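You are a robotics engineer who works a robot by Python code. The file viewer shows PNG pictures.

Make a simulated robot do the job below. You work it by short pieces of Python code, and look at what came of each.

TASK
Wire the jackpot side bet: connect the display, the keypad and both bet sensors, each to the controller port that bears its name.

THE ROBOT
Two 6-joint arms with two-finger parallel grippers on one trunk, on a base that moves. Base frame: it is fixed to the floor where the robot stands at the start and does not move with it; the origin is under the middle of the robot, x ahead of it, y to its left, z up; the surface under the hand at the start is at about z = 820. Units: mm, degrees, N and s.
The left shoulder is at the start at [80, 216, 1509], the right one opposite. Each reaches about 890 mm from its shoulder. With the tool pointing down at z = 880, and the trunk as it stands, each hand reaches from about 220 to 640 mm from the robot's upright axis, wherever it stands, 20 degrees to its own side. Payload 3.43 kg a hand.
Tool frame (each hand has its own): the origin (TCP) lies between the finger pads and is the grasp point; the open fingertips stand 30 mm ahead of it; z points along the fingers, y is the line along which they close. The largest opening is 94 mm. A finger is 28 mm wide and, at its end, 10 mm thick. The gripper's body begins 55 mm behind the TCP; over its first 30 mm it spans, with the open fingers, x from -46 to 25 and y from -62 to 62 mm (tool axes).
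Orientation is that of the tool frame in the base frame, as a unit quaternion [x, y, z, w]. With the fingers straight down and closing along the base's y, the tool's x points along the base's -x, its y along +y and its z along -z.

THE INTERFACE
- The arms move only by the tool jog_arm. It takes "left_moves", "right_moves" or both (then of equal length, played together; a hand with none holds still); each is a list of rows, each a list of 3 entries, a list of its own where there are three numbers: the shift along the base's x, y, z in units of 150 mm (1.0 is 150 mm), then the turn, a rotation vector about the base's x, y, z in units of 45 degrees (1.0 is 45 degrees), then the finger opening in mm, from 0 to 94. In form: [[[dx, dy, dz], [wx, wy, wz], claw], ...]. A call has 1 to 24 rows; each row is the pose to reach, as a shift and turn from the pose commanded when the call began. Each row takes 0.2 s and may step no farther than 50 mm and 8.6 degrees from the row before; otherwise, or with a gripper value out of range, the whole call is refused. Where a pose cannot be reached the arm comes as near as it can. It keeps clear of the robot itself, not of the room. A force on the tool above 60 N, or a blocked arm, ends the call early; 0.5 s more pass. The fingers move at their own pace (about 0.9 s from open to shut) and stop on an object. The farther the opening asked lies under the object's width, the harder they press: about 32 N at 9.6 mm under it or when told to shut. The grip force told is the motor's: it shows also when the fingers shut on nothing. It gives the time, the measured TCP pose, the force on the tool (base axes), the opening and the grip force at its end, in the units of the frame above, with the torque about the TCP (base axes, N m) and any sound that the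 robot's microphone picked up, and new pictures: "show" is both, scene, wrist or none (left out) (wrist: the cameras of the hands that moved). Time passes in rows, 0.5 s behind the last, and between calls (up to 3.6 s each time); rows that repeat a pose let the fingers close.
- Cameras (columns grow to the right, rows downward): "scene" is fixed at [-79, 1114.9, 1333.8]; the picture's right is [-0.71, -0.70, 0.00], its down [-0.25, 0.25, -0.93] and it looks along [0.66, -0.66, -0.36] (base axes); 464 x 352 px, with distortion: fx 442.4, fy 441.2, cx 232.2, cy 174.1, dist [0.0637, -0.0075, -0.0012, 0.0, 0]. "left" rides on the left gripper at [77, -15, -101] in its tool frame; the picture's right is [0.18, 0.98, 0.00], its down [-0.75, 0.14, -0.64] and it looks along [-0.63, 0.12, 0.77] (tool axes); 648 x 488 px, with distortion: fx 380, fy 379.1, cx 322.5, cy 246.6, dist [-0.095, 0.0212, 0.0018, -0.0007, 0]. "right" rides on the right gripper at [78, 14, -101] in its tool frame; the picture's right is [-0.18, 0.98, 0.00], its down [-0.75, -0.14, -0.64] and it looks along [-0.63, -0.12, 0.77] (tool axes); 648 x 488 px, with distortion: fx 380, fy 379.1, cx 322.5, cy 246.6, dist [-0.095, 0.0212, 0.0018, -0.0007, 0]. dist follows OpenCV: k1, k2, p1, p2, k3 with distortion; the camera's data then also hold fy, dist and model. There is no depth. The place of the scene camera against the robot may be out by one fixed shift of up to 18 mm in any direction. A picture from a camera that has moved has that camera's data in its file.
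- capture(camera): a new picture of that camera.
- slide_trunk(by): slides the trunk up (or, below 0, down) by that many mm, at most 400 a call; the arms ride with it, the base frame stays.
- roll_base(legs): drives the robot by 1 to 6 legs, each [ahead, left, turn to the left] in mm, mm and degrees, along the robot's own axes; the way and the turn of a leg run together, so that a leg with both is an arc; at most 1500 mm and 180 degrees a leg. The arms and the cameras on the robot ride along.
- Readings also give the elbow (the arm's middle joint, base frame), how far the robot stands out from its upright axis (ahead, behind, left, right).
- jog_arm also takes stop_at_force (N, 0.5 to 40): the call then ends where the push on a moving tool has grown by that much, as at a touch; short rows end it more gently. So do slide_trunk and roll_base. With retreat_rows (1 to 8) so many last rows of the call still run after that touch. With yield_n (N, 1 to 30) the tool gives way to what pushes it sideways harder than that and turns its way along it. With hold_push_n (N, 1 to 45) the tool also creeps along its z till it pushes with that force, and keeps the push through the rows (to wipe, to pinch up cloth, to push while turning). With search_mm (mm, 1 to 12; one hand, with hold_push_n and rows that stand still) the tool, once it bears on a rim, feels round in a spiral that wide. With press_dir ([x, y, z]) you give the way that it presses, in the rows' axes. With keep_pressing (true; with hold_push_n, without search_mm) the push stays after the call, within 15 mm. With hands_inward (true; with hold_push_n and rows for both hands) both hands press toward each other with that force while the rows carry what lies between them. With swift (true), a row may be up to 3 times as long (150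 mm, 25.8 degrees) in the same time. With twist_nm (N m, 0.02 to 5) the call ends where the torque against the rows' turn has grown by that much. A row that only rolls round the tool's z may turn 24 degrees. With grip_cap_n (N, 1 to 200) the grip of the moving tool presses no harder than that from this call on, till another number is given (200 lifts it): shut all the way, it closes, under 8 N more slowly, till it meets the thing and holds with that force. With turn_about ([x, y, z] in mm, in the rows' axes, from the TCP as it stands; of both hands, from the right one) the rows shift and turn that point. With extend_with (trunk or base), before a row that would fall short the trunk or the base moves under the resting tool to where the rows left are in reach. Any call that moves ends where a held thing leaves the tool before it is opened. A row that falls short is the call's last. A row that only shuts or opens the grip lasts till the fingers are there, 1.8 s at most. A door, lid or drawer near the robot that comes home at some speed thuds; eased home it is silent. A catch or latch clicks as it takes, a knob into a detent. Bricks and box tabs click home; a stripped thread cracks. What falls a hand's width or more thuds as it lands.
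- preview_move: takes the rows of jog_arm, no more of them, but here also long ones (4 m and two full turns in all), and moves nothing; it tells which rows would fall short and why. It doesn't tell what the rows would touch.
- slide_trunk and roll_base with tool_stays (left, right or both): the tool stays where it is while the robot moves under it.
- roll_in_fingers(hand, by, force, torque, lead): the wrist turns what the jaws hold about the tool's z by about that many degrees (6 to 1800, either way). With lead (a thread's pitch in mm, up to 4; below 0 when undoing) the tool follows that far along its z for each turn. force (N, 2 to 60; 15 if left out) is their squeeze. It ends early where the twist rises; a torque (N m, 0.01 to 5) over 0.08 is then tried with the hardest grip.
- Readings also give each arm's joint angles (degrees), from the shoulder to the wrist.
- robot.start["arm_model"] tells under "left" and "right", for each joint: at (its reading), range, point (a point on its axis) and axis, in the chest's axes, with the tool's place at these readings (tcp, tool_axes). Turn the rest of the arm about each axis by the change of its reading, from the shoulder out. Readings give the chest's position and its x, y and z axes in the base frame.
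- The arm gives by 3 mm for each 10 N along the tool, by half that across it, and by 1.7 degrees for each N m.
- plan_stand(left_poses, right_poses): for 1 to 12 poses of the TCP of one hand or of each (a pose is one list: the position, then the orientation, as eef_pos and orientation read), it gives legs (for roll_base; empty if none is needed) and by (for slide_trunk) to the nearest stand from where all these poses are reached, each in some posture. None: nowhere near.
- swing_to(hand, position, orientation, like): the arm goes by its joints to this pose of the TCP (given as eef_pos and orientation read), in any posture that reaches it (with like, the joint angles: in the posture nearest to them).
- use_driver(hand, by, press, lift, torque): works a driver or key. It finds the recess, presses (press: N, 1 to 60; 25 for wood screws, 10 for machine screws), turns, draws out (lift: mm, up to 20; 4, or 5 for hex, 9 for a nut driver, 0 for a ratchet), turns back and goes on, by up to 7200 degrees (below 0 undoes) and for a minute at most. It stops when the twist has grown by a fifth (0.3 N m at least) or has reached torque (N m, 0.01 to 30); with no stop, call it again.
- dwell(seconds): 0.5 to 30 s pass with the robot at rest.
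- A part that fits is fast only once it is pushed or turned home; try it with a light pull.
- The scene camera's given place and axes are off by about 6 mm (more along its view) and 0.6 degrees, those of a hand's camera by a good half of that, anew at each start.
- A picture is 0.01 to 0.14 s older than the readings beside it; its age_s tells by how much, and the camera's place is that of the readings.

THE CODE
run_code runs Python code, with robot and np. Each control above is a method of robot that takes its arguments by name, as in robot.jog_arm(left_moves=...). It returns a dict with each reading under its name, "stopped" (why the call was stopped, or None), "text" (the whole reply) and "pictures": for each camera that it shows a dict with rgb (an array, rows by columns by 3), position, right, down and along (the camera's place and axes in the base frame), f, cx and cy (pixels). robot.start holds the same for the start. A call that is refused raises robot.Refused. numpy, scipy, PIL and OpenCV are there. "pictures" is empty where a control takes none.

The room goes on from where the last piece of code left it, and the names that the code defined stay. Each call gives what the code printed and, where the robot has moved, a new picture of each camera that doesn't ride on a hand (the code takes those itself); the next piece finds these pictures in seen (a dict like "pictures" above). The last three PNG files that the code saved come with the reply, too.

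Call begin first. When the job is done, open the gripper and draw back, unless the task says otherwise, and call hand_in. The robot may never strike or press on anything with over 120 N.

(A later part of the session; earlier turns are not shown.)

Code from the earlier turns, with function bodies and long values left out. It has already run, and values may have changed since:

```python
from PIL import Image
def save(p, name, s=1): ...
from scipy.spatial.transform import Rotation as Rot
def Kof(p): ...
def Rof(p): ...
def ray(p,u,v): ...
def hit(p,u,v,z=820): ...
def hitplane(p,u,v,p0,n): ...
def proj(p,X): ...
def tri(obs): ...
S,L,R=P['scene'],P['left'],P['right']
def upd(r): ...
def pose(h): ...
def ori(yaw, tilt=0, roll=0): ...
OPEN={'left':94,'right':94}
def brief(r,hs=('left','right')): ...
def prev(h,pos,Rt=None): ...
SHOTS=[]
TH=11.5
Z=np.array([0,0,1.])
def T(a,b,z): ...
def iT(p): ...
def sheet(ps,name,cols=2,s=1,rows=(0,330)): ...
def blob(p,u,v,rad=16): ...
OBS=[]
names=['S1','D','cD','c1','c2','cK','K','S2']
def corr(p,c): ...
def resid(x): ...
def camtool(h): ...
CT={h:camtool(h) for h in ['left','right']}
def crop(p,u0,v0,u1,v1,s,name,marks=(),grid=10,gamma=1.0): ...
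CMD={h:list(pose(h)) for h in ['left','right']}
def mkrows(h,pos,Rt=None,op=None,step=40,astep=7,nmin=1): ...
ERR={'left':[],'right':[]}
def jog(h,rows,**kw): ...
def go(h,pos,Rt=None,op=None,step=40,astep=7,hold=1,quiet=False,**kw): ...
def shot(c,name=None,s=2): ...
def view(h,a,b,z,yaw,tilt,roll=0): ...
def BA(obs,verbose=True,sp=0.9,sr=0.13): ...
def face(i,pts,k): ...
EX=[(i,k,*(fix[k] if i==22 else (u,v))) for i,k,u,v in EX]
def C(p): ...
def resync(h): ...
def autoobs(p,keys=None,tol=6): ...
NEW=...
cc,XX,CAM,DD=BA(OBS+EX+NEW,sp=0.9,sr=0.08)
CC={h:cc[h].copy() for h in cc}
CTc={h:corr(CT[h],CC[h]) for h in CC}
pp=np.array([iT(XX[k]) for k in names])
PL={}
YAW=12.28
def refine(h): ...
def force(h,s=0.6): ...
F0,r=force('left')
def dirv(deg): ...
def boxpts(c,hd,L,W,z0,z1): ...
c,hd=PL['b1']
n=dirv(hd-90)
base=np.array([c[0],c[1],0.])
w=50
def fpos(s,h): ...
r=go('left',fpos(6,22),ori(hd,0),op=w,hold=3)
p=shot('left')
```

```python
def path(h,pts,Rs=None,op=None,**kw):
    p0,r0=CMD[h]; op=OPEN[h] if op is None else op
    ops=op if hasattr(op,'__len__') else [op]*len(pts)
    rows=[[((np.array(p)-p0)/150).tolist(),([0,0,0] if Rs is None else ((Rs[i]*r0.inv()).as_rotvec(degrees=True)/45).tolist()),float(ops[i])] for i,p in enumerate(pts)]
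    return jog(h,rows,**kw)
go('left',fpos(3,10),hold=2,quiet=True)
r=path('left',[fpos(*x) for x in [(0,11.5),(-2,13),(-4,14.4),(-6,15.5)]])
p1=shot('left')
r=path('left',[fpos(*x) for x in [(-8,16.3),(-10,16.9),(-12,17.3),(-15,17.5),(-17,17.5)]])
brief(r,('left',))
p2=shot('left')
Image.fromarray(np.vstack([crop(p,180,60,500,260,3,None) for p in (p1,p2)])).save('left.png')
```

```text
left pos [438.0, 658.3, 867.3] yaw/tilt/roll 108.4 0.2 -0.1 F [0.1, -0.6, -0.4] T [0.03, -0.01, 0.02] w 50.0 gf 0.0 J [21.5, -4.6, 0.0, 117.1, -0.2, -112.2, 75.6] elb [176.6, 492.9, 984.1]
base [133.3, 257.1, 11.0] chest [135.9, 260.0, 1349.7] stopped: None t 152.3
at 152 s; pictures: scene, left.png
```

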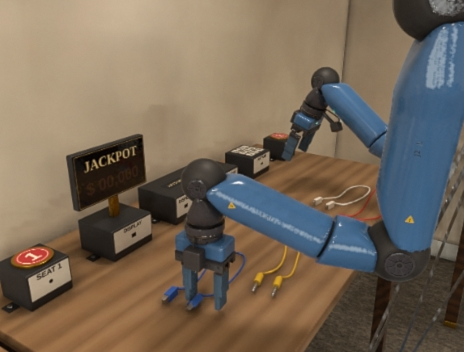

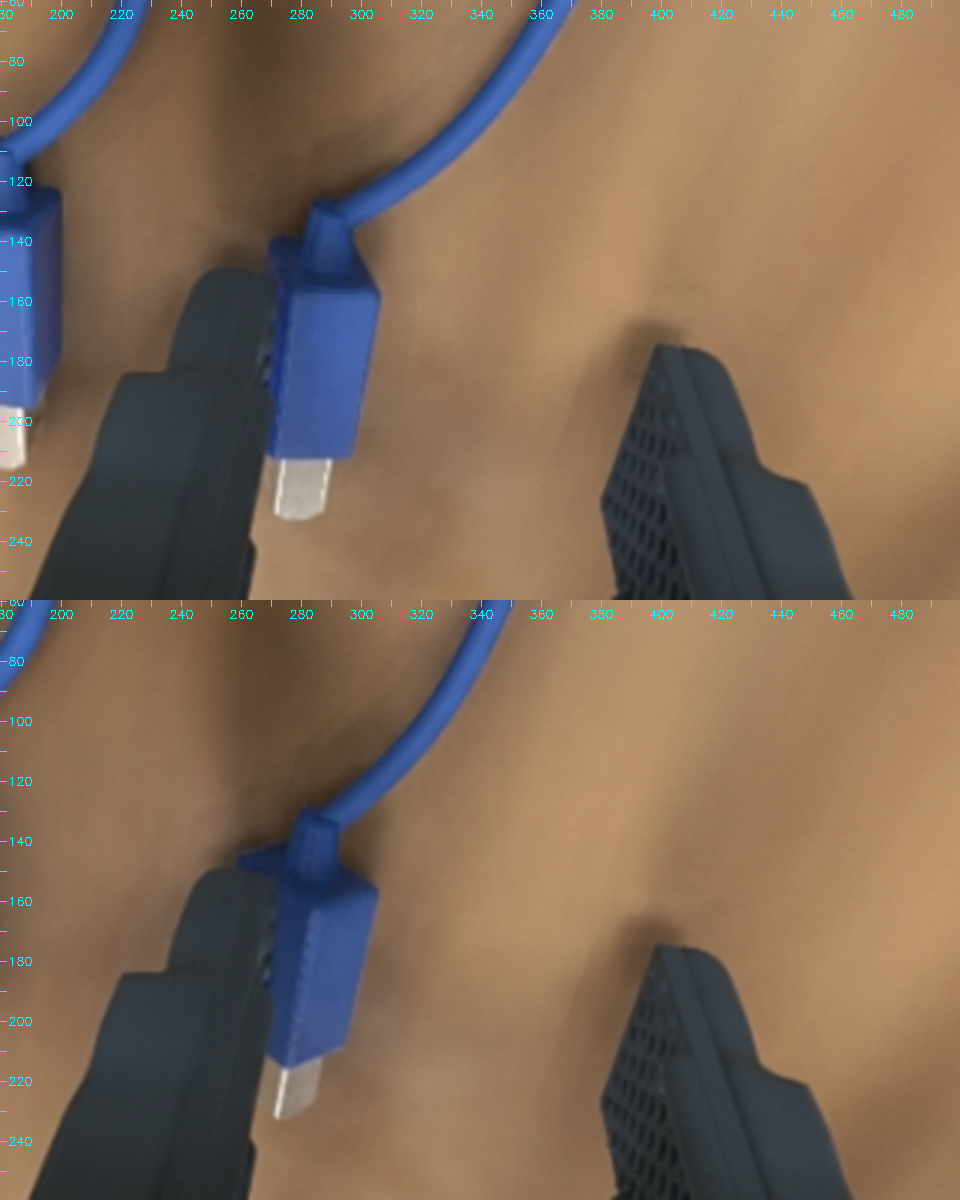

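```python
r=path('left',[fpos(*x) for x in [(-19,17),(-21,16)]])
p1=shot('left'); print(r['left_wrist_force'])
r=path('left',[fpos(*x) for x in [(-23,15),(-25,13.8)]])
p2=shot('left'); print(r['left_wrist_force'])
Image.fromarray(np.vstack([crop(p,180,60,500,260,3,None) for p in (p1,p2)])).save('left.png')
```

```text
[1.0, 0.0, 1.4]
[-0.5, -1.3, 0.7]
at 154 s; pictures: scene, left.png
```

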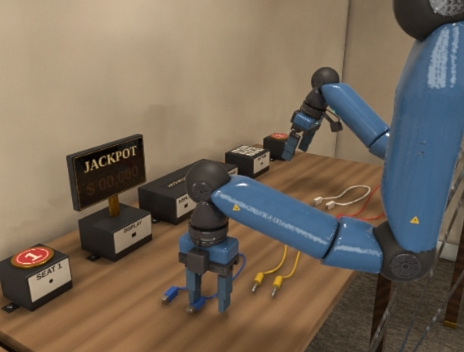

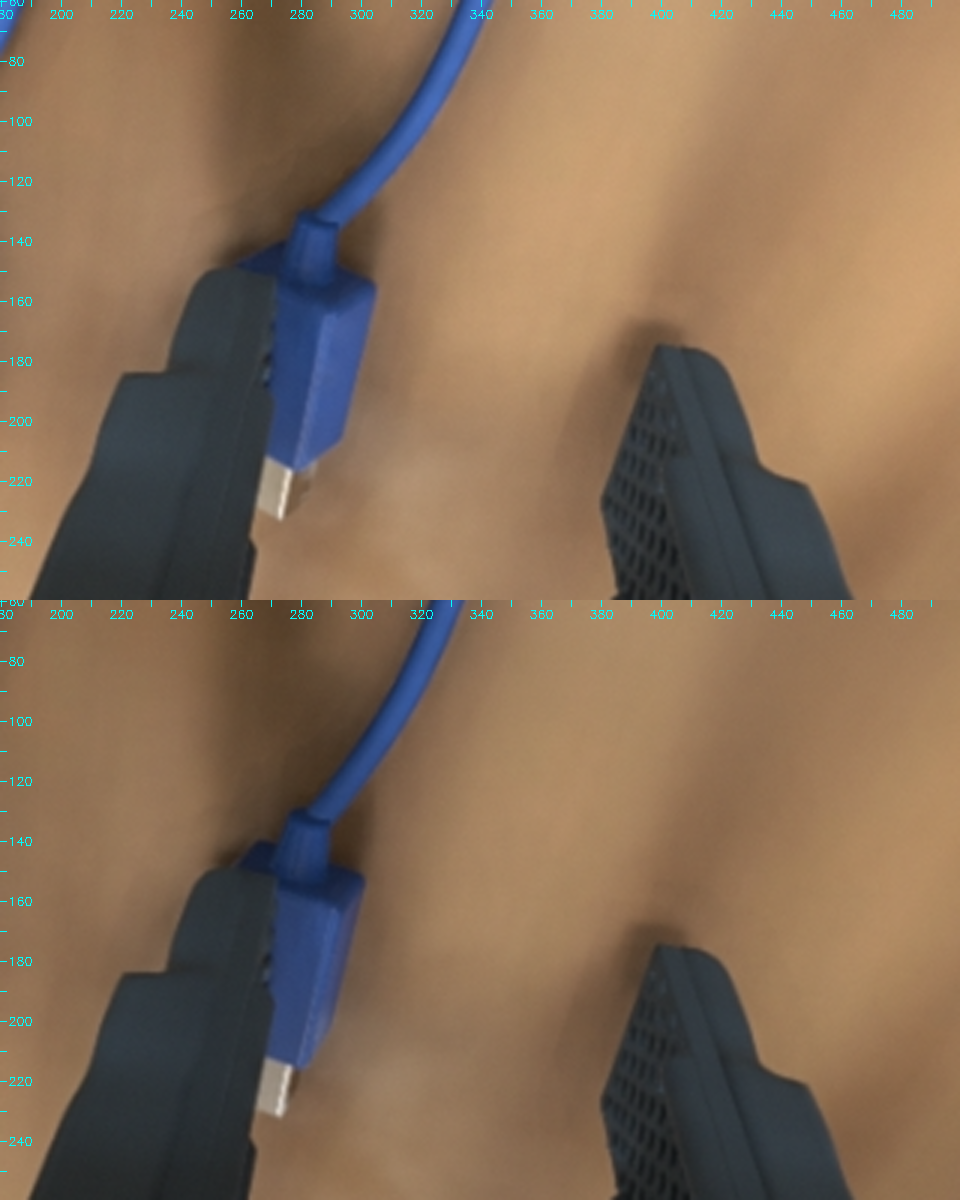

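```python
r=path('left',[fpos(*x) for x in [(-26,12.6),(-26.5,11.6),(-26.5,11.6),(-26.5,11.6)]])
p1=shot('left'); print(r['left_wrist_force'])
r=path('left',[fpos(*x) for x in [(-26.5,13),(-26.5,15)]])
p2=shot('left'); print(r['left_wrist_force'])
r=path('left',[fpos(*x) for x in [(-24,18),(-18,22),(-10,25)]])
upd(robot.dwell(seconds=1))
p3=shot('left'); print(r['left_wrist_force'])
Image.fromarray(np.vstack([crop(p,180,100,500,240,3,None) for p in (p1,p2,p3)])).save('left.png')
```

```text
[-1.3, -0.1, 3.0]
[0.4, 0.6, 0.5]
[-0.4, 0.0, -0.9]
at 158 s; pictures: scene, left.png
```

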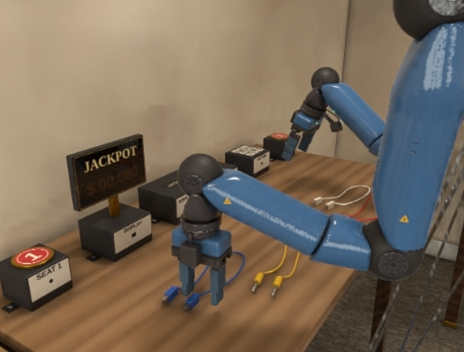

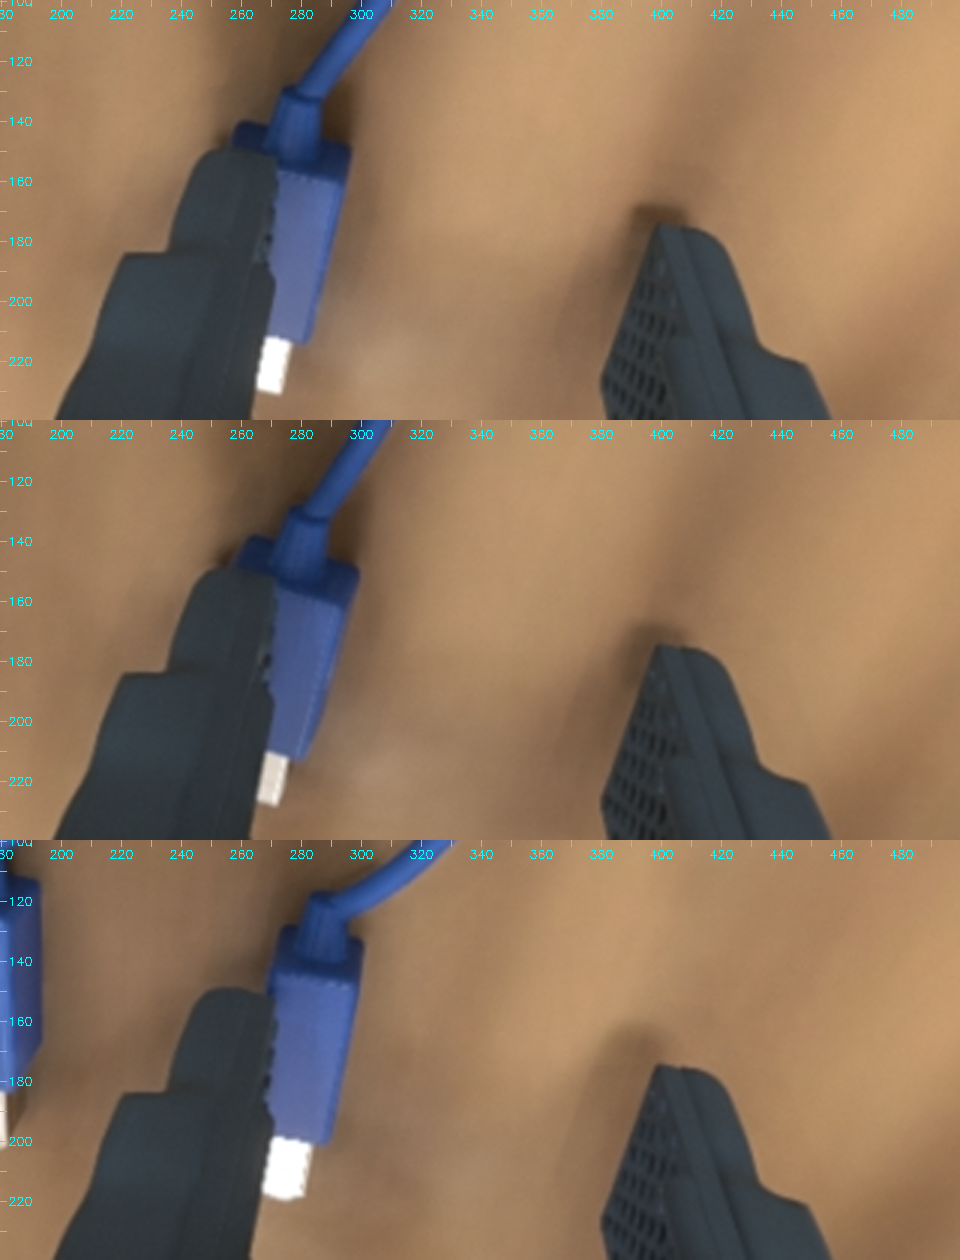

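```python
go('left',CMD['left'][0]+[0,0,10],quiet=True)
c,hd=PL['b2']; n=-dirv(hd-90); base=np.array([c[0],c[1],0.])
go('left',fpos(6,35),ori(hd,0),quiet=True)
go('left',fpos(6,22),hold=2,quiet=True)
p0=shot('left')
go('left',fpos(3,10),hold=2,quiet=True)
r=path('left',[fpos(*x) for x in [(0,11.5),(-2,13),(-4,14.4),(-6,15.5),(-8,16.3),(-10,16.9),(-12,17.3),(-15,17.5),(-17,17.5),(-19,17)]])
p1=shot('left')
Image.fromarray(np.vstack([crop(p,180,60,500,260,3,None) for p in (p0,p1)])).save('left.png')
```

```text
at 163 s; pictures: scene, left.png
```

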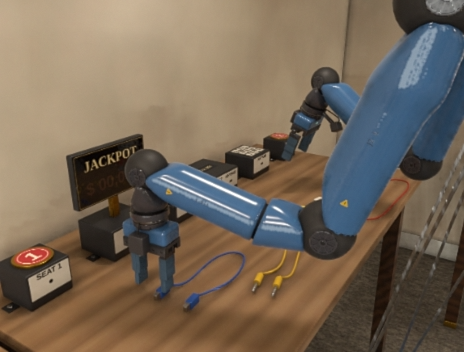

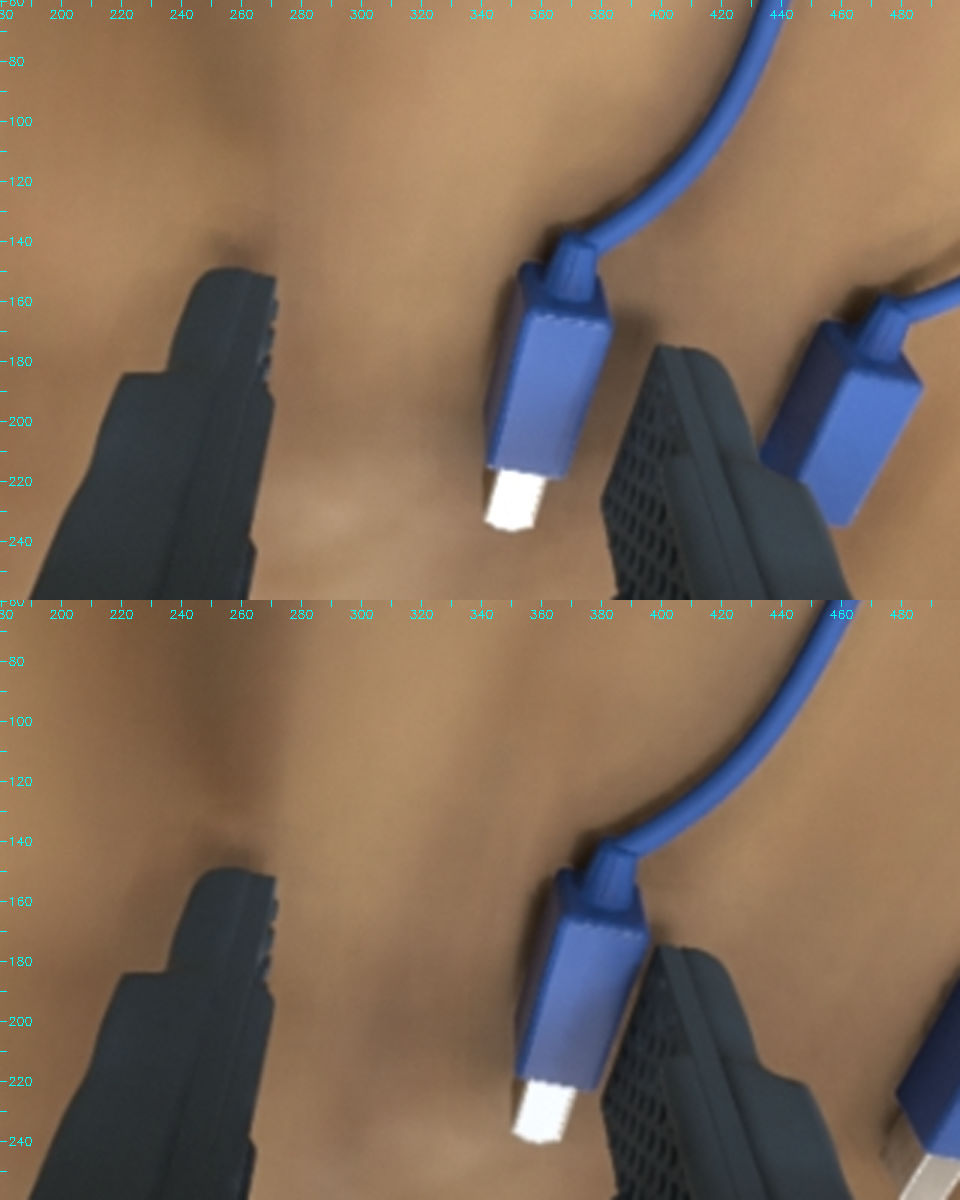

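```python
go('left',T(620,560,905),ori(100,5),op=94,hold=3)
pb=shot('left'); crop(pb,150,0,500,260,3,'left.png')
print('leg feet',iT(hit(C(0),725/2,55/2,0)),iT(hit(C(0),755/2,58/2,0)),iT(hit(C(0),706/2,80/2,0)),iT(hit(corr(L,CC['left']),165/2,60/2,0)))
# cable lengths from shot 1
pts=[(1148,55),(1100,27),(1030,18),(950,28),(870,55),(810,92),(785,140),(800,178),(850,190),(920,178),(1000,145),(1060,122),(1110,118),(1145,135)]
w_=np.array([hit(C(1),u/2,v/2,823) for u,v in pts]); print('blue length',np.linalg.norm(np.diff(w_,axis=0),axis=1).sum())
print(iT([133.3,257.1,0]))
```

```text
resync left cmd was [620. 560. 905.] is [628.5  562.18 897.7 ]
left pos [503.8, 676.2, 897.7] yaw/tilt/roll 101.4 4.5 -0.2 F [0.8, -0.9, -0.3] T [0.03, -0.03, -0.01] w 94.1 gf 0.0 J [16.1, 6.2, 0.0, 110.5, -4.6, -115.2, 72.0] elb [242.5, 522.2, 992.0]
base [133.3, 257.1, 11.0] chest [136.6, 259.2, 1349.0] stopped: None t 164.8
leg feet [415.21 727.75   0.  ] [411.11 767.41   0.  ] [450.14 710.14   0.  ] [ 446.76 -332.45    0.  ]
blue length 406.85027265960497
[181.88 225.36   0.  ]
at 165 s; pictures: scene, left.png
```

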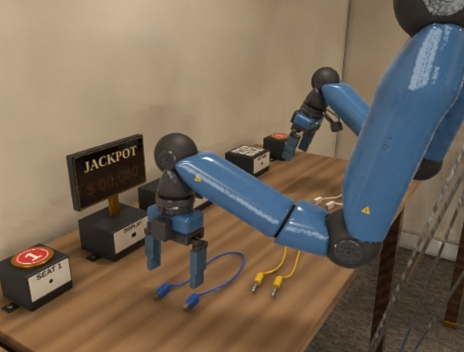

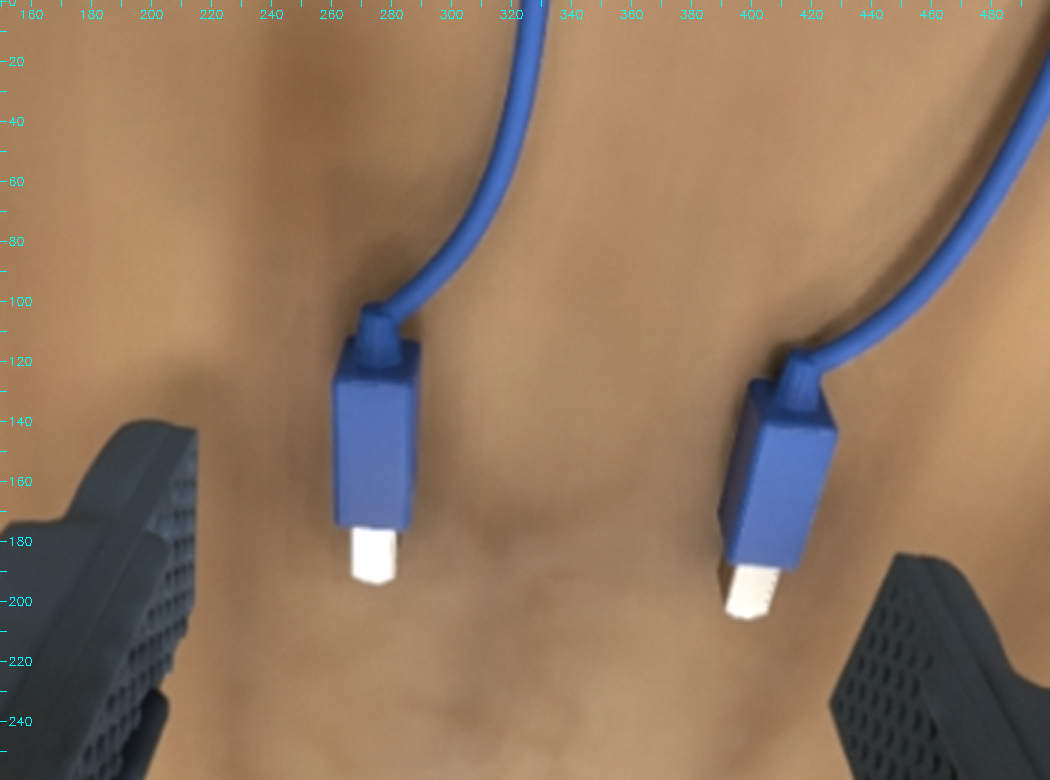

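```python
r=upd(robot.slide_trunk(by=70,tool_stays='both'))
resync('left');resync('right')
go('right',T(660,200,980),ori(TH,25),quiet=True)
r=upd(robot.roll_base(legs=[[0,115,0]],tool_stays='both'))
r=upd(robot.dwell(seconds=1)); brief(r); print(iT(r['chest position']))
resync('left');resync('right')
def top(p,pts,z):
    # pts: rear-left, rear-right, front-left, front-right corners of the top face
    w=np.array([hit(C(p),u,v,z) for u,v in pts]); rr=w[:2].mean(0); ff=w[2:].mean(0); d=ff-rr
    hd=np.degrees(np.arctan2(d[1],d[0])); print('front',iT(ff),'hd',hd,'len',np.linalg.norm(d),'wid',np.linalg.norm(w[0]-w[1]),np.linalg.norm(w[2]-w[3]))
    return ff,hd
fb2=top(pb,[(260.3,126.5),(289.3,126),(261.3,175.3),(286.5,175.8)],835.7)
fb1=top(pb,[(399.7,140),(428.5,143),(391,187.3),(415.3,189.7)],835.7)
def plugR(hd,roll): return Rot.from_euler('z',hd,degrees=True)*Rot.from_euler('x',roll,degrees=True)
def giver_pose(front,hd,roll,gx=16,gz=23.5):
    Rt=ori(hd,0,roll); return np.array(front)-Rt.apply([gx,0,gz]),Rt
RT=30
def recv_pose(front,hd,roll,back=2.5,low=4,tilt=RT,lift=0):
    Rp=plugR(hd,roll); Rt=ori(hd,tilt,roll)
    corner=np.array(front)+Rp.apply([-back,0,-low])
    return corner-Rt.apply([-14,0,30+lift]),Rt
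HO=T(690,470,895)
gp=giver_pose(HO,YAW,-45); rp=recv_pose(HO,YAW,45)
print(iT(gp[0]),iT(rp[0]))
def prev2(lp,rp,lop=8,rop=40,n=12):
    rows={}
    for h,(p,R_),op in [('left',lp,lop),('right',rp,rop)]:
        rows[h+'_moves']=mkrows(h,p,R_,op,1000,1000,n)
    print(robot.preview_move(**rows)['text'])
prev2(gp,rp)
```

```text
left pos [503.4, 675.9, 898.5] yaw/tilt/roll 101.4 4.5 -0.2 F [-0.1, 0.3, -0.6] T [0.04, 0.03, 0.01] w 94.1 gf 0.1 J [-1.7, 1.3, 0.0, 103.6, -4.5, -104.7, 90.7] elb [195.1, 612.3, 1055.5]
right pos [607.2, 327.8, 979.2] yaw/tilt/roll 11.7 25.2 0.2 F [0.4, -0.2, 0.2] T [0.02, -0.02, -0.01] w 94.1 gf 0.0 J [-13.5, -3.1, 0.0, 120.2, -5.4, -92.4, 11.7] elb [247.1, 184.6, 1056.3]
base [115.0, 379.2, 11.4] chest [113.5, 372.9, 1417.8] stopped: None t 172.6
[ 185.57  342.79 1417.8 ]
front [653.96 582.88 835.7 ] hd 106.47184302205997 len 27.17516482838179 wid 13.45230934690115 12.832841627182702
front [587.31 577.41 835.7 ] hd 109.11985290473574 len 27.14280010814696 wid 13.941269951414478 12.905028298458248
[705.77 486.83 911.62] [660.52 459.   905.59]
every row is in reach
at 173 s; pictures: scene
```

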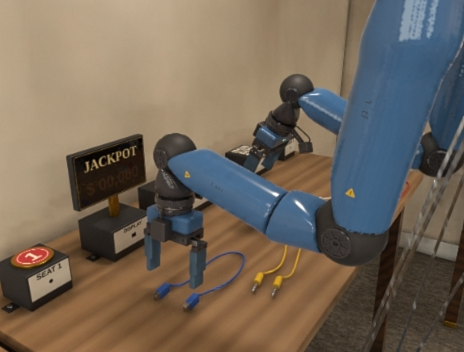

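```python
def settle(h,n=4,amp=4):
    p0=CMD[h][0].copy()
    for d in [(amp,0,amp),(0,amp,2*amp),(-amp,0,amp),(0,-amp,2*amp),(amp,amp,amp)][:n]:
        go(h,p0+np.array(d,float),hold=1,quiet=True)
    go(h,p0,hold=1,quiet=True); refine(h)
ff,hd=fb2; front=np.array([ff[0],ff[1],828.])
gp,gR=giver_pose(front,hd,0)
go('left',gp+[0,0,40],gR,op=30,quiet=True); settle('left')
r=go('left',gp+[0,0,18],gR,hold=3)
p=shot('left')
crop(p,220,80,420,280,5,'left.png',list(proj(C(p),boxpts(ff-dirv(hd)*13.5,hd,27,12.5,820,836))),gamma=.7)
```

```text
refine left [ 0.05 -0.03 -1.03 -0.2  -0.21  0.04] 6
left pos [519.0, 716.6, 869.1] yaw/tilt/roll 106.5 0.2 0.1 F [0.1, -0.3, -0.5] T [-0.02, 0.01, 0.01] w 29.9 gf 0.0 J [6.2, 5.0, 0.0, 94.3, -0.2, -99.4, 89.1] elb [215.3, 623.2, 1062.1]
base [115.0, 379.2, 11.4] chest [113.0, 373.8, 1417.7] stopped: None t 177.6
at 178 s; pictures: scene, left.png
```

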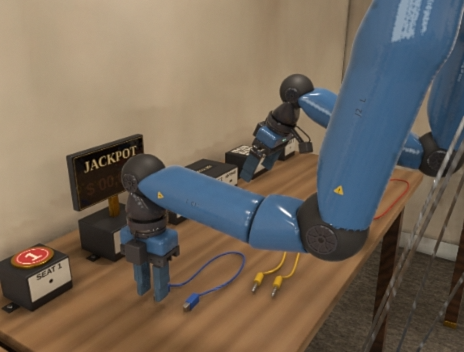

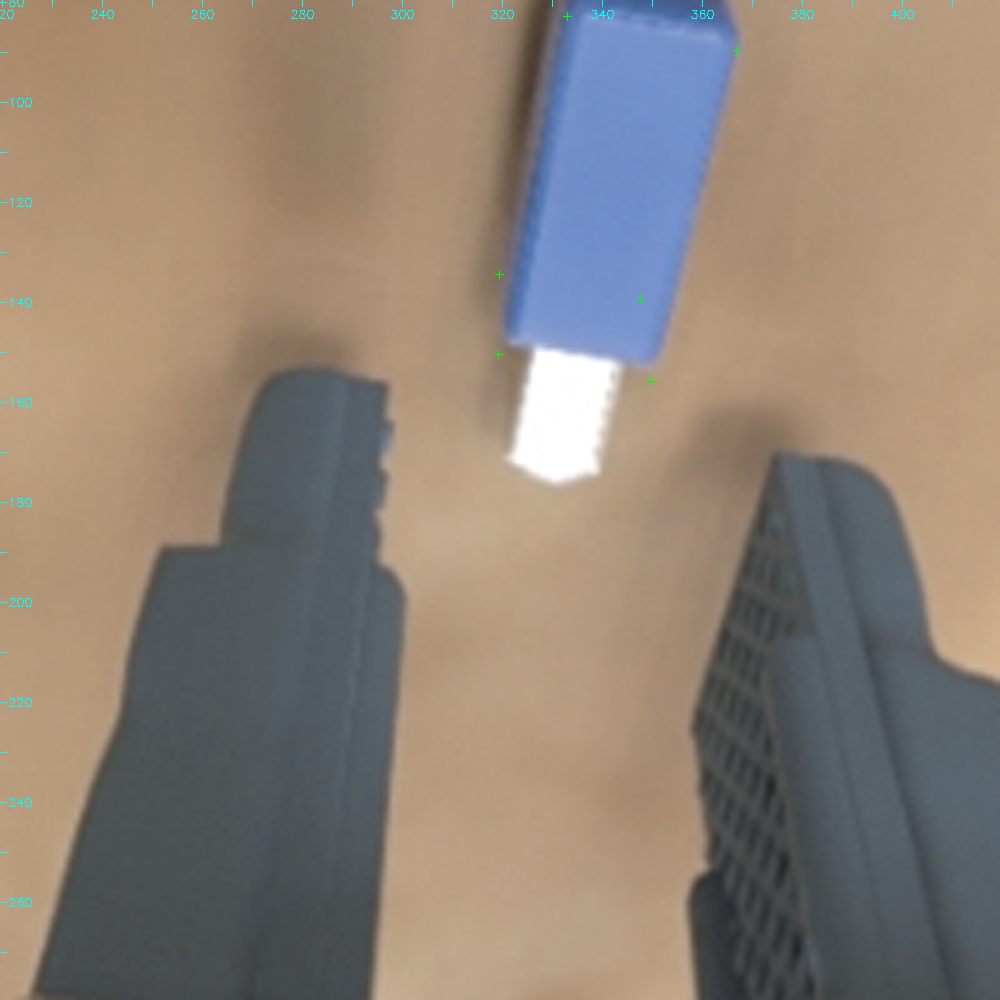

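```python
def Cc(p):
    if isinstance(p,int): p=SHOTS[p]
    tp,tr=p['cmd']; ct=CTc[p['cam']]; Rw=tr.as_matrix()
    q=dict(p); q['position']=tp+Rw@ct['position']; q['right'],q['down'],q['along']=(Rw@Rof(ct)).T; return q
def top(p,pts,z):
    w=np.array([hit(Cc(p),u,v,z) for u,v in pts]); rr=w[:2].mean(0); ff=w[2:].mean(0); d=ff-rr
    hd=np.degrees(np.arctan2(d[1],d[0])); print('front',iT(ff),'hd',hd,'len',np.linalg.norm(d),'wid',np.linalg.norm(w[0]-w[1]),np.linalg.norm(w[2]-w[3]))
    return ff,hd
ff,hd=top(p,[(333,82),(366.5,86.5),(322,148.3),(350.7,153)],835.7)
front=np.array([ff[0],ff[1],828.]); gp,gR=giver_pose(front,hd,0,gx=15.5)
go('left',gp+[0,0,18],gR,quiet=True)
r=go('left',gp,gR,step=6,hold=3)
p1=shot('left')
r=go('left',gp,gR,op=0,hold=6)
p2=shot('left')
Image.fromarray(np.hstack([crop(q,260,60,420,260,4,None,gamma=.7) for q in (p1,p2)])).save('left.png')
```

```text
front [654.64 581.96 835.7 ] hd 107.9715854354036 len 26.577709729365147 wid 12.261668126628338 11.720213058058615
left pos [522.0, 716.2, 852.2] yaw/tilt/roll 108.0 0.2 0.1 F [0.2, -0.7, -0.7] T [-0.01, 0.01, 0.01] w 29.9 gf 0.0 J [5.9, 5.3, 0.0, 90.8, -0.2, -96.1, 90.7] elb [215.8, 622.8, 1059.4]
base [115.0, 379.2, 11.4] chest [113.1, 373.8, 1417.7] stopped: None t 179.5
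left pos [522.2, 716.3, 851.9] yaw/tilt/roll 108.0 0.2 0.1 F [0.5, 0.3, 0.0] T [-0.02, -0.01, 0.01] w 6.8 gf 31.4 J [5.9, 5.3, 0.0, 90.7, -0.2, -96.1, 90.7] elb [215.8, 622.8, 1059.4]
base [115.0, 379.2, 11.4] chest [113.2, 373.8, 1417.7] stopped: None t 181.7
at 182 s; pictures: scene, left.png
```

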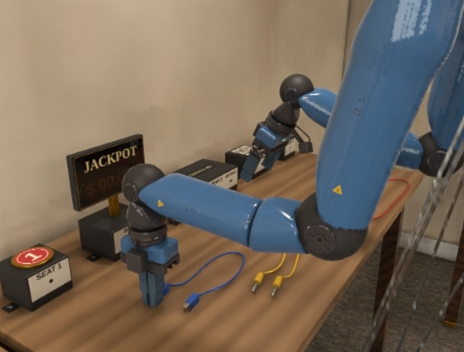

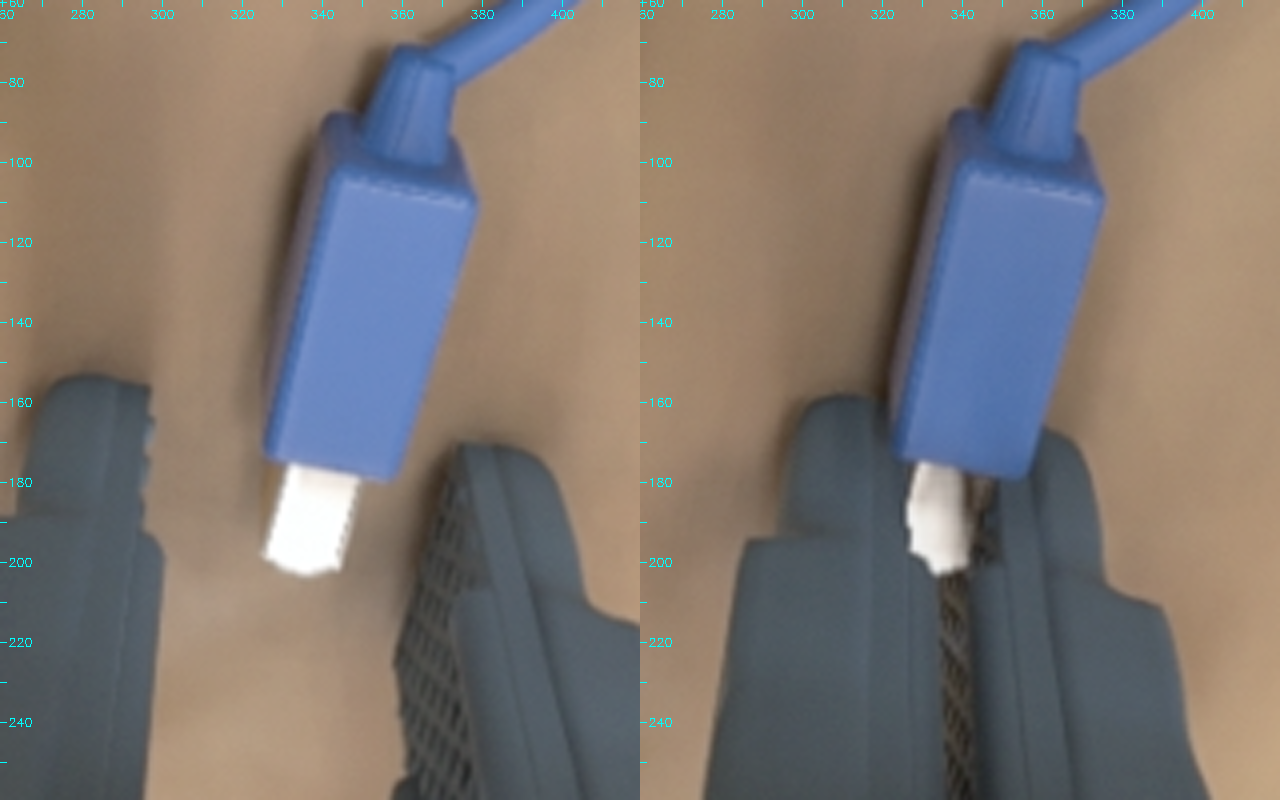

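```python
GX=15.5
go('left',gp+[0,0,50],gR,step=15,quiet=True)
gp2,gR2=giver_pose(HO,YAW,0,GX)
go('left',gp2,gR2,step=20,astep=6,quiet=True)
gp2,gR2=giver_pose(HO,YAW,-45,GX)
go('left',gp2,gR2,step=20,astep=6)
rp,rR=recv_pose(HO,YAW,45,lift=70)
go('right',rp+T(0,-40,0),rR,op=40,quiet=True)
rp,rR=recv_pose(HO,YAW,45,lift=45)
go('right',rp,rR,quiet=True); settle('right'); settle('left')
r=upd(robot.dwell(seconds=.5)); brief(r)
pl=shot('left');pr=shot('right')
def plugpts(front,Rp,L=27,W=12,H=16): return np.array([np.array(front)+Rp.apply([x,y*W/2,z*H/2]) for x in (0,-L) for y in (-1,1) for z in (-1,1)])
pts=plugpts(HO,plugR(YAW,-45))
Image.fromarray(np.hstack([crop(q,230,40,430,280,3,None,list(proj(Cc(q),pts)),gamma=.7) for q in (pl,pr)])).save('left.png')
save(pr,'right.png',2)
```

```text
left pos [594.1, 616.2, 911.2] yaw/tilt/roll 12.4 -0.0 -44.7 F [-1.5, -0.7, -0.1] T [-0.02, 0.01, -0.03] w 6.8 gf 31.9 J [9.6, 13.9, 0.0, 79.6, 44.8, -98.3, -3.6] elb [263.0, 641.3, 1074.6]
base [115.0, 379.2, 11.4] chest [113.3, 373.6, 1417.7] stopped: None t 188.9
refine right [-1.52 -0.32  0.65 -0.15  0.08  0.13] 7
refine left [ 0.28 -0.15 -0.29  0.16  0.05  0.04] 18
left pos [594.3, 617.8, 911.4] yaw/tilt/roll 12.4 -0.0 -44.7 F [-0.4, -0.3, 0.3] T [0.0, 0.02, 0.0] w 6.8 gf 32.3 J [9.8, 13.9, 0.0, 79.6, 44.7, -98.4, -3.7] elb [262.4, 647.9, 1074.6]
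right pos [537.5, 549.2, 932.4] yaw/tilt/roll 12.4 29.9 44.8 F [-0.2, 0.5, 0.9] T [-0.02, 0.03, 0.02] w 39.6 gf 0.1 J [-33.3, -5.0, 0.0, 102.6, 19.7, -48.7, 38.4] elb [234.9, 180.8, 1055.8]
base [115.0, 379.2, 11.4] chest [113.2, 373.9, 1417.7] stopped: None t 198.7
at 199 s; pictures: scene, left.png, right.png
```

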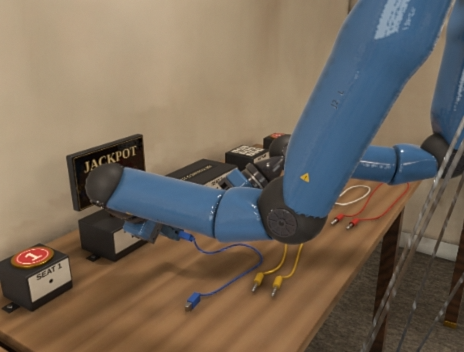

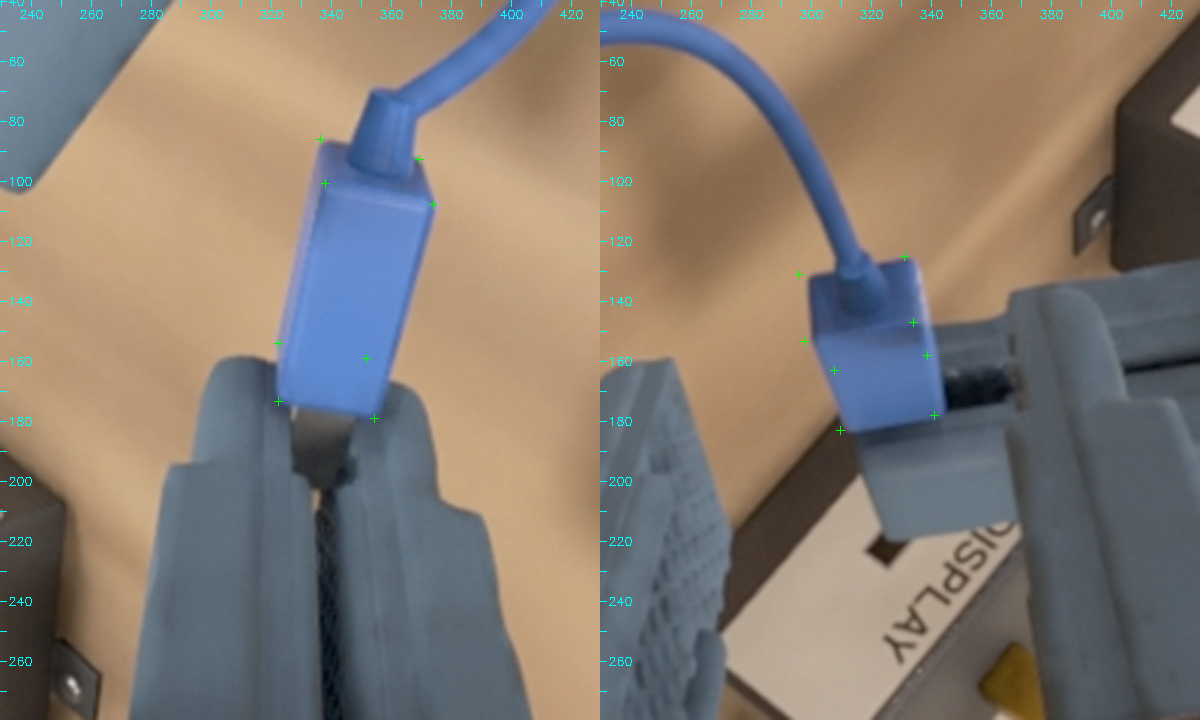

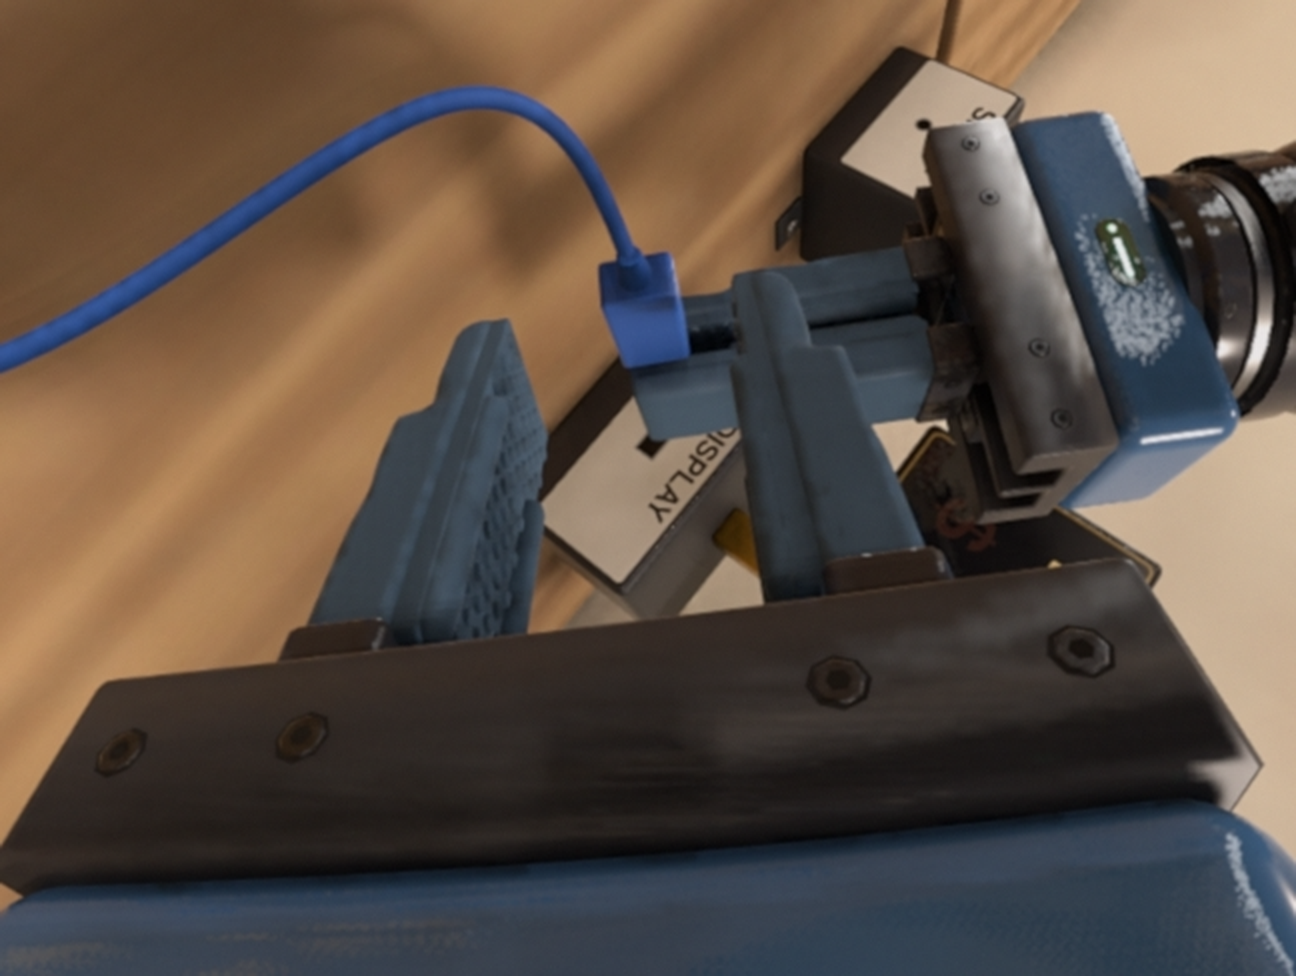

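```python
rp,rR=recv_pose(HO,YAW,45,lift=15); dy=rR.apply([0,1.2,0])
r=go('right',rp+dy,rR,op=34,step=8,hold=2)
rp,rR=recv_pose(HO,YAW,45,lift=0)
r=go('right',rp+dy,rR,step=4,hold=3,stop_at_force=5)
pl=shot('left');pr=shot('right')
Image.fromarray(np.hstack([crop(q,230,40,430,280,3,None,list(proj(Cc(q),pts)),gamma=.7) for q in (pl,pr)])).save('left.png')
```

```text
right pos [549.6, 572.2, 915.1] yaw/tilt/roll 12.4 29.9 44.8 F [-1.0, -0.5, -0.3] T [-0.02, -0.01, -0.01] w 33.8 gf 0.2 J [-34.6, -1.0, 0.0, 95.1, 19.6, -45.0, 38.4] elb [255.4, 198.4, 1054.5]
base [115.0, 379.2, 11.4] chest [113.3, 374.0, 1417.7] stopped: None t 200.0
right pos [557.2, 583.9, 907.0] yaw/tilt/roll 12.2 29.9 44.9 F [-0.4, 0.2, 0.0] T [0.04, -0.01, 0.04] w 33.8 gf 0.0 J [-35.1, 1.0, 0.0, 91.5, 19.6, -43.2, 38.3] elb [263.6, 207.6, 1053.6]
base [115.0, 379.2, 11.4] chest [113.1, 373.8, 1417.7] stopped: None t 201.6
at 202 s; pictures: scene, left.png
```

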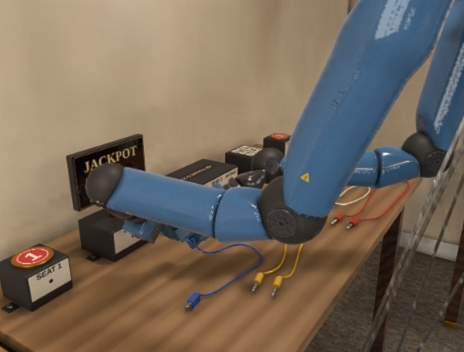

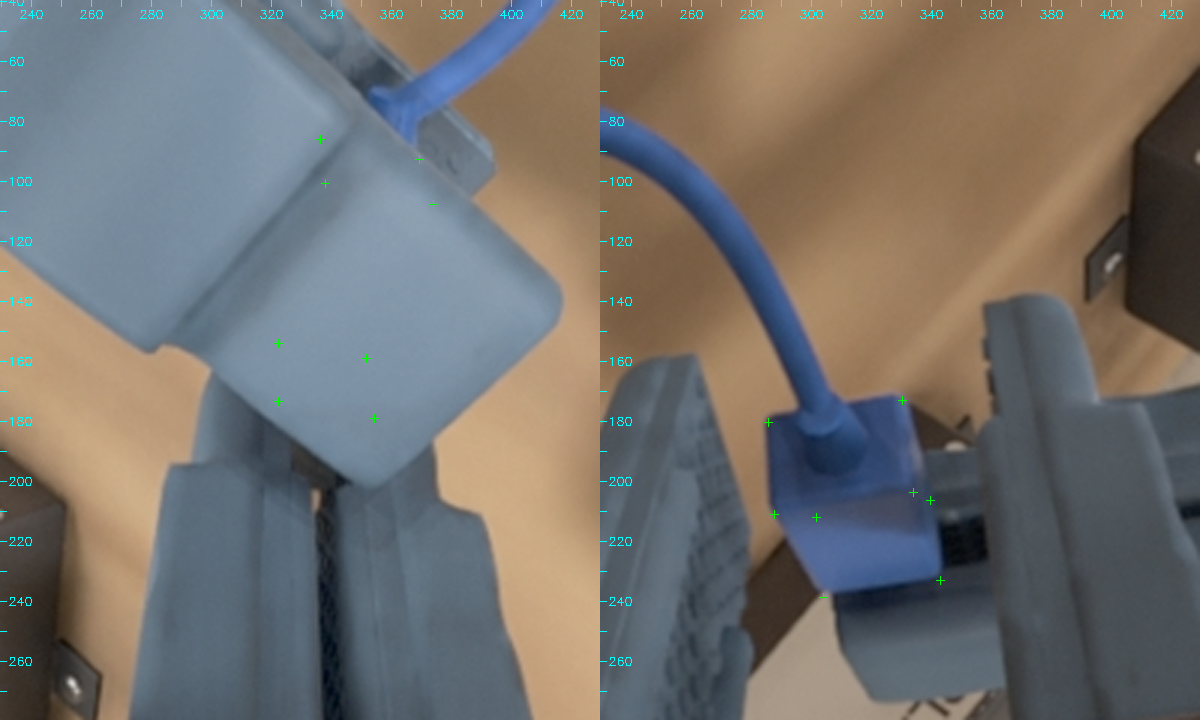

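```python
go('right',rp+dy*0.3,rR,quiet=True)
r=go('right',None,None,op=0,hold=6); print(r['left_wrist_force'],r['left_mean force'],r['right_mean force'])
pr1=shot('right')
r=go('left',None,None,op=26,hold=4)
lp,lR=CMD['left']
r=go('left',lp+lR.apply([-8,0,-45]),step=12,hold=2)
pl=shot('left');pr=shot('right')
Image.fromarray(np.hstack([crop(q,230,40,430,280,3,None,list(proj(Cc(q),pts)),gamma=.7) for q in (pl,pr)])).save('left.png')
brief(r,('right',))
```

```text
right pos [556.8, 582.3, 905.6] yaw/tilt/roll 12.2 30.0 45.0 F [0.0, 0.6, -0.5] T [0.03, -0.04, 0.04] w 15.7 gf 31.8 J [-35.2, 0.8, 0.0, 91.5, 19.3, -42.9, 38.7] elb [261.1, 206.2, 1057.1]
base [115.0, 379.2, 11.4] chest [113.2, 373.9, 1417.7] stopped: None t 204.3
[-0.1, 0.1, 0.0] [0.02, -0.1, 0.04] [-0.12, 0.18, -0.07]
left pos [594.4, 617.8, 911.0] yaw/tilt/roll 12.4 -0.0 -44.7 F [-0.3, -0.3, 0.5] T [0.04, 0.0, 0.05] w 25.7 gf 0.0 J [9.8, 14.0, 0.0, 79.4, 44.8, -98.4, -3.8] elb [265.1, 645.4, 1074.0]
base [115.0, 379.2, 11.4] chest [113.2, 373.9, 1417.7] stopped: None t 205.9
left pos [595.9, 650.2, 943.8] yaw/tilt/roll 12.4 -0.0 -44.7 F [0.5, 0.0, 0.2] T [-0.02, 0.01, 0.0] w 25.7 gf 0.0 J [13.4, 16.3, 0.0, 81.9, 45.3, -104.4, -2.9] elb [275.3, 657.7, 1081.7]
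base [115.0, 379.2, 11.4] chest [113.2, 373.9, 1417.7] stopped: None t 207.3
right pos [556.9, 582.3, 906.1] yaw/tilt/roll 12.2 30.0 45.0 F [0.4, 0.0, 0.7] T [-0.02, 0.0, -0.01] w 15.7 gf 32.1 J [-35.2, 0.8, 0.0, 91.6, 19.2, -43.0, 38.9] elb [261.1, 206.2, 1057.1]
base [115.0, 379.2, 11.4] chest [113.2, 373.9, 1417.7] stopped: None t 207.3
at 207 s; pictures: scene, left.png
```

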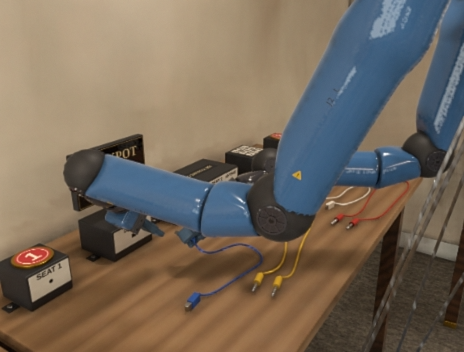

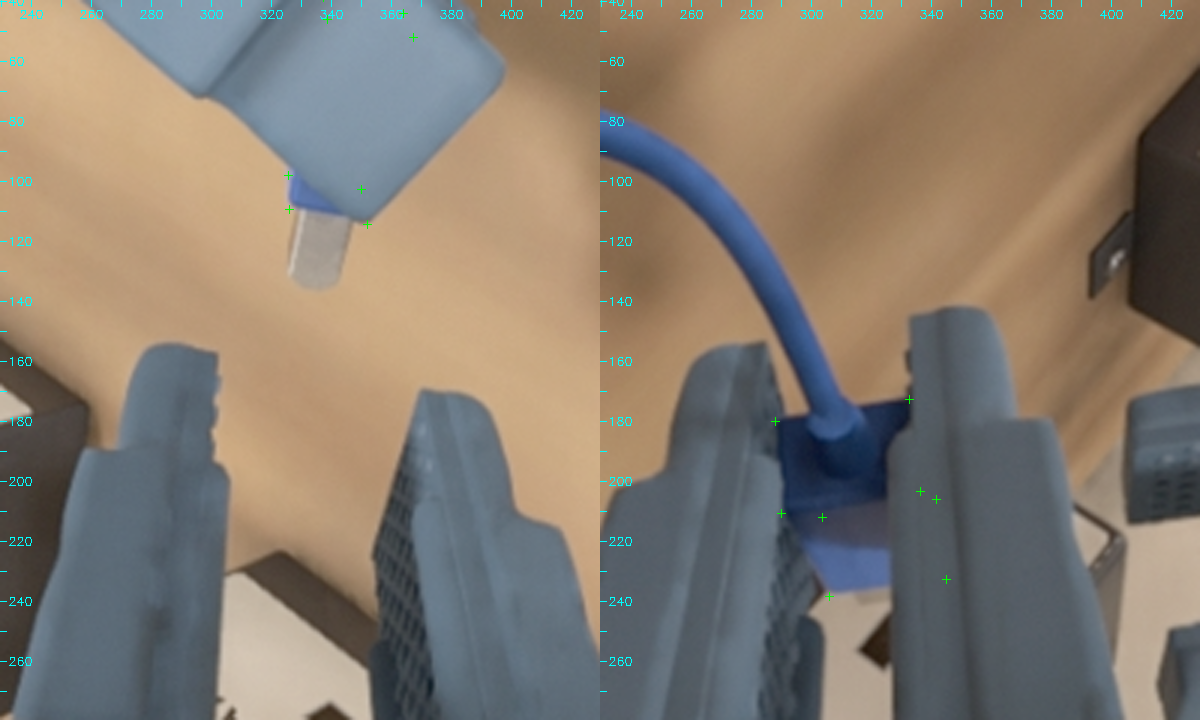

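```python
PF={'right':CMD['right'][1].inv().apply(HO-CMD['right'][0])}; print(PF); PF['right'][1]=0
AX=dirv(YAW); LAT=dirv(YAW+90)
def holdpose(h,front,tilt=RT,roll=0,yaw=None):
    Rt=ori(YAW if yaw is None else yaw,tilt,roll); return np.array(front)-Rt.apply(PF[h]),Rt
go('left',T(660,600,980),ori(TH-20,15),op=70,quiet=True)
go('right',*holdpose('right',HO),step=20,astep=6,quiet=True)
go('right',*holdpose('right',XX['cD']-AX*70+[0,0,15]),step=20,quiet=True)
go('right',*holdpose('right',XX['cD']-AX*27),step=12,hold=2)
def observe(h,tgt,yaw,dist=165,dz=30,tilt=35,op=70):
    d=dirv(YAW+yaw); pos=np.array(tgt)-d*dist+Z*dz
    go(h,pos+Z*50,ori(YAW+yaw,tilt),op=op,quiet=True)
    return go(h,pos,ori(YAW+yaw,tilt),hold=2)
observe('left',XX['cD']-AX*10,-55)
upd(robot.dwell(seconds=.5))
def pair(h,k,L=27,W=16,H=12,ml=12,mw=12,mh=8,tilt=RT,s=6,half=50,name='left.png',hs=('left','right')):
    out=[];ps=[]
    tp,tr=CMD[h]; fr=tp+tr.apply(PF[h]); Rp=tr*ori(0,tilt).inv()
    pts=np.r_[plugpts(fr,Rp,L,W,H)[:4],plugpts(fr+Rp.apply([ml,0,0]),Rp,0,mw,mh)[:4]]
    for c in hs:
        q=shot(c); ps.append(q); cq=Cc(q); u,v=proj(cq,(XX[k]+fr)/2).astype(int)
        u=int(np.clip(u,half,648-half)); v=int(np.clip(v,half,488-half))
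        out.append(crop(q,u-half,v-half,u+half,v+half,s,None,list(proj(cq,pts))+[(*proj(cq,XX[k]),(255,0,0))],gamma=.7))
    Image.fromarray(np.hstack(out)).save(name); return ps
ps=pair('right','cD'); sheet(ps,'right.png')
```

```text
{'right': array([-18.17,  -0.36,  27.79])}
right pos [690.3, 444.9, 876.9] yaw/tilt/roll 12.5 30.3 0.1 F [1.1, 0.1, 0.1] T [-0.02, 0.01, 0.01] w 15.7 gf 32.1 J [-23.3, 12.2, 0.0, 81.3, -12.0, -65.6, 24.4] elb [327.3, 242.3, 1071.8]
base [115.0, 379.2, 11.4] chest [112.9, 373.9, 1417.3] stopped: None t 215.2
left pos [615.4, 565.4, 890.2] yaw/tilt/roll -42.9 35.1 0.1 F [1.2, 0.3, 0.5] T [0.01, -0.02, 0.0] w 69.6 gf 0.0 J [-4.3, 3.9, 0.0, 92.8, 27.1, -74.1, -52.1] elb [211.7, 605.9, 1059.9]
base [115.0, 379.2, 11.4] chest [113.2, 373.8, 1417.3] stopped: None t 217.9
at 218 s; pictures: scene, left.png, right.png
```

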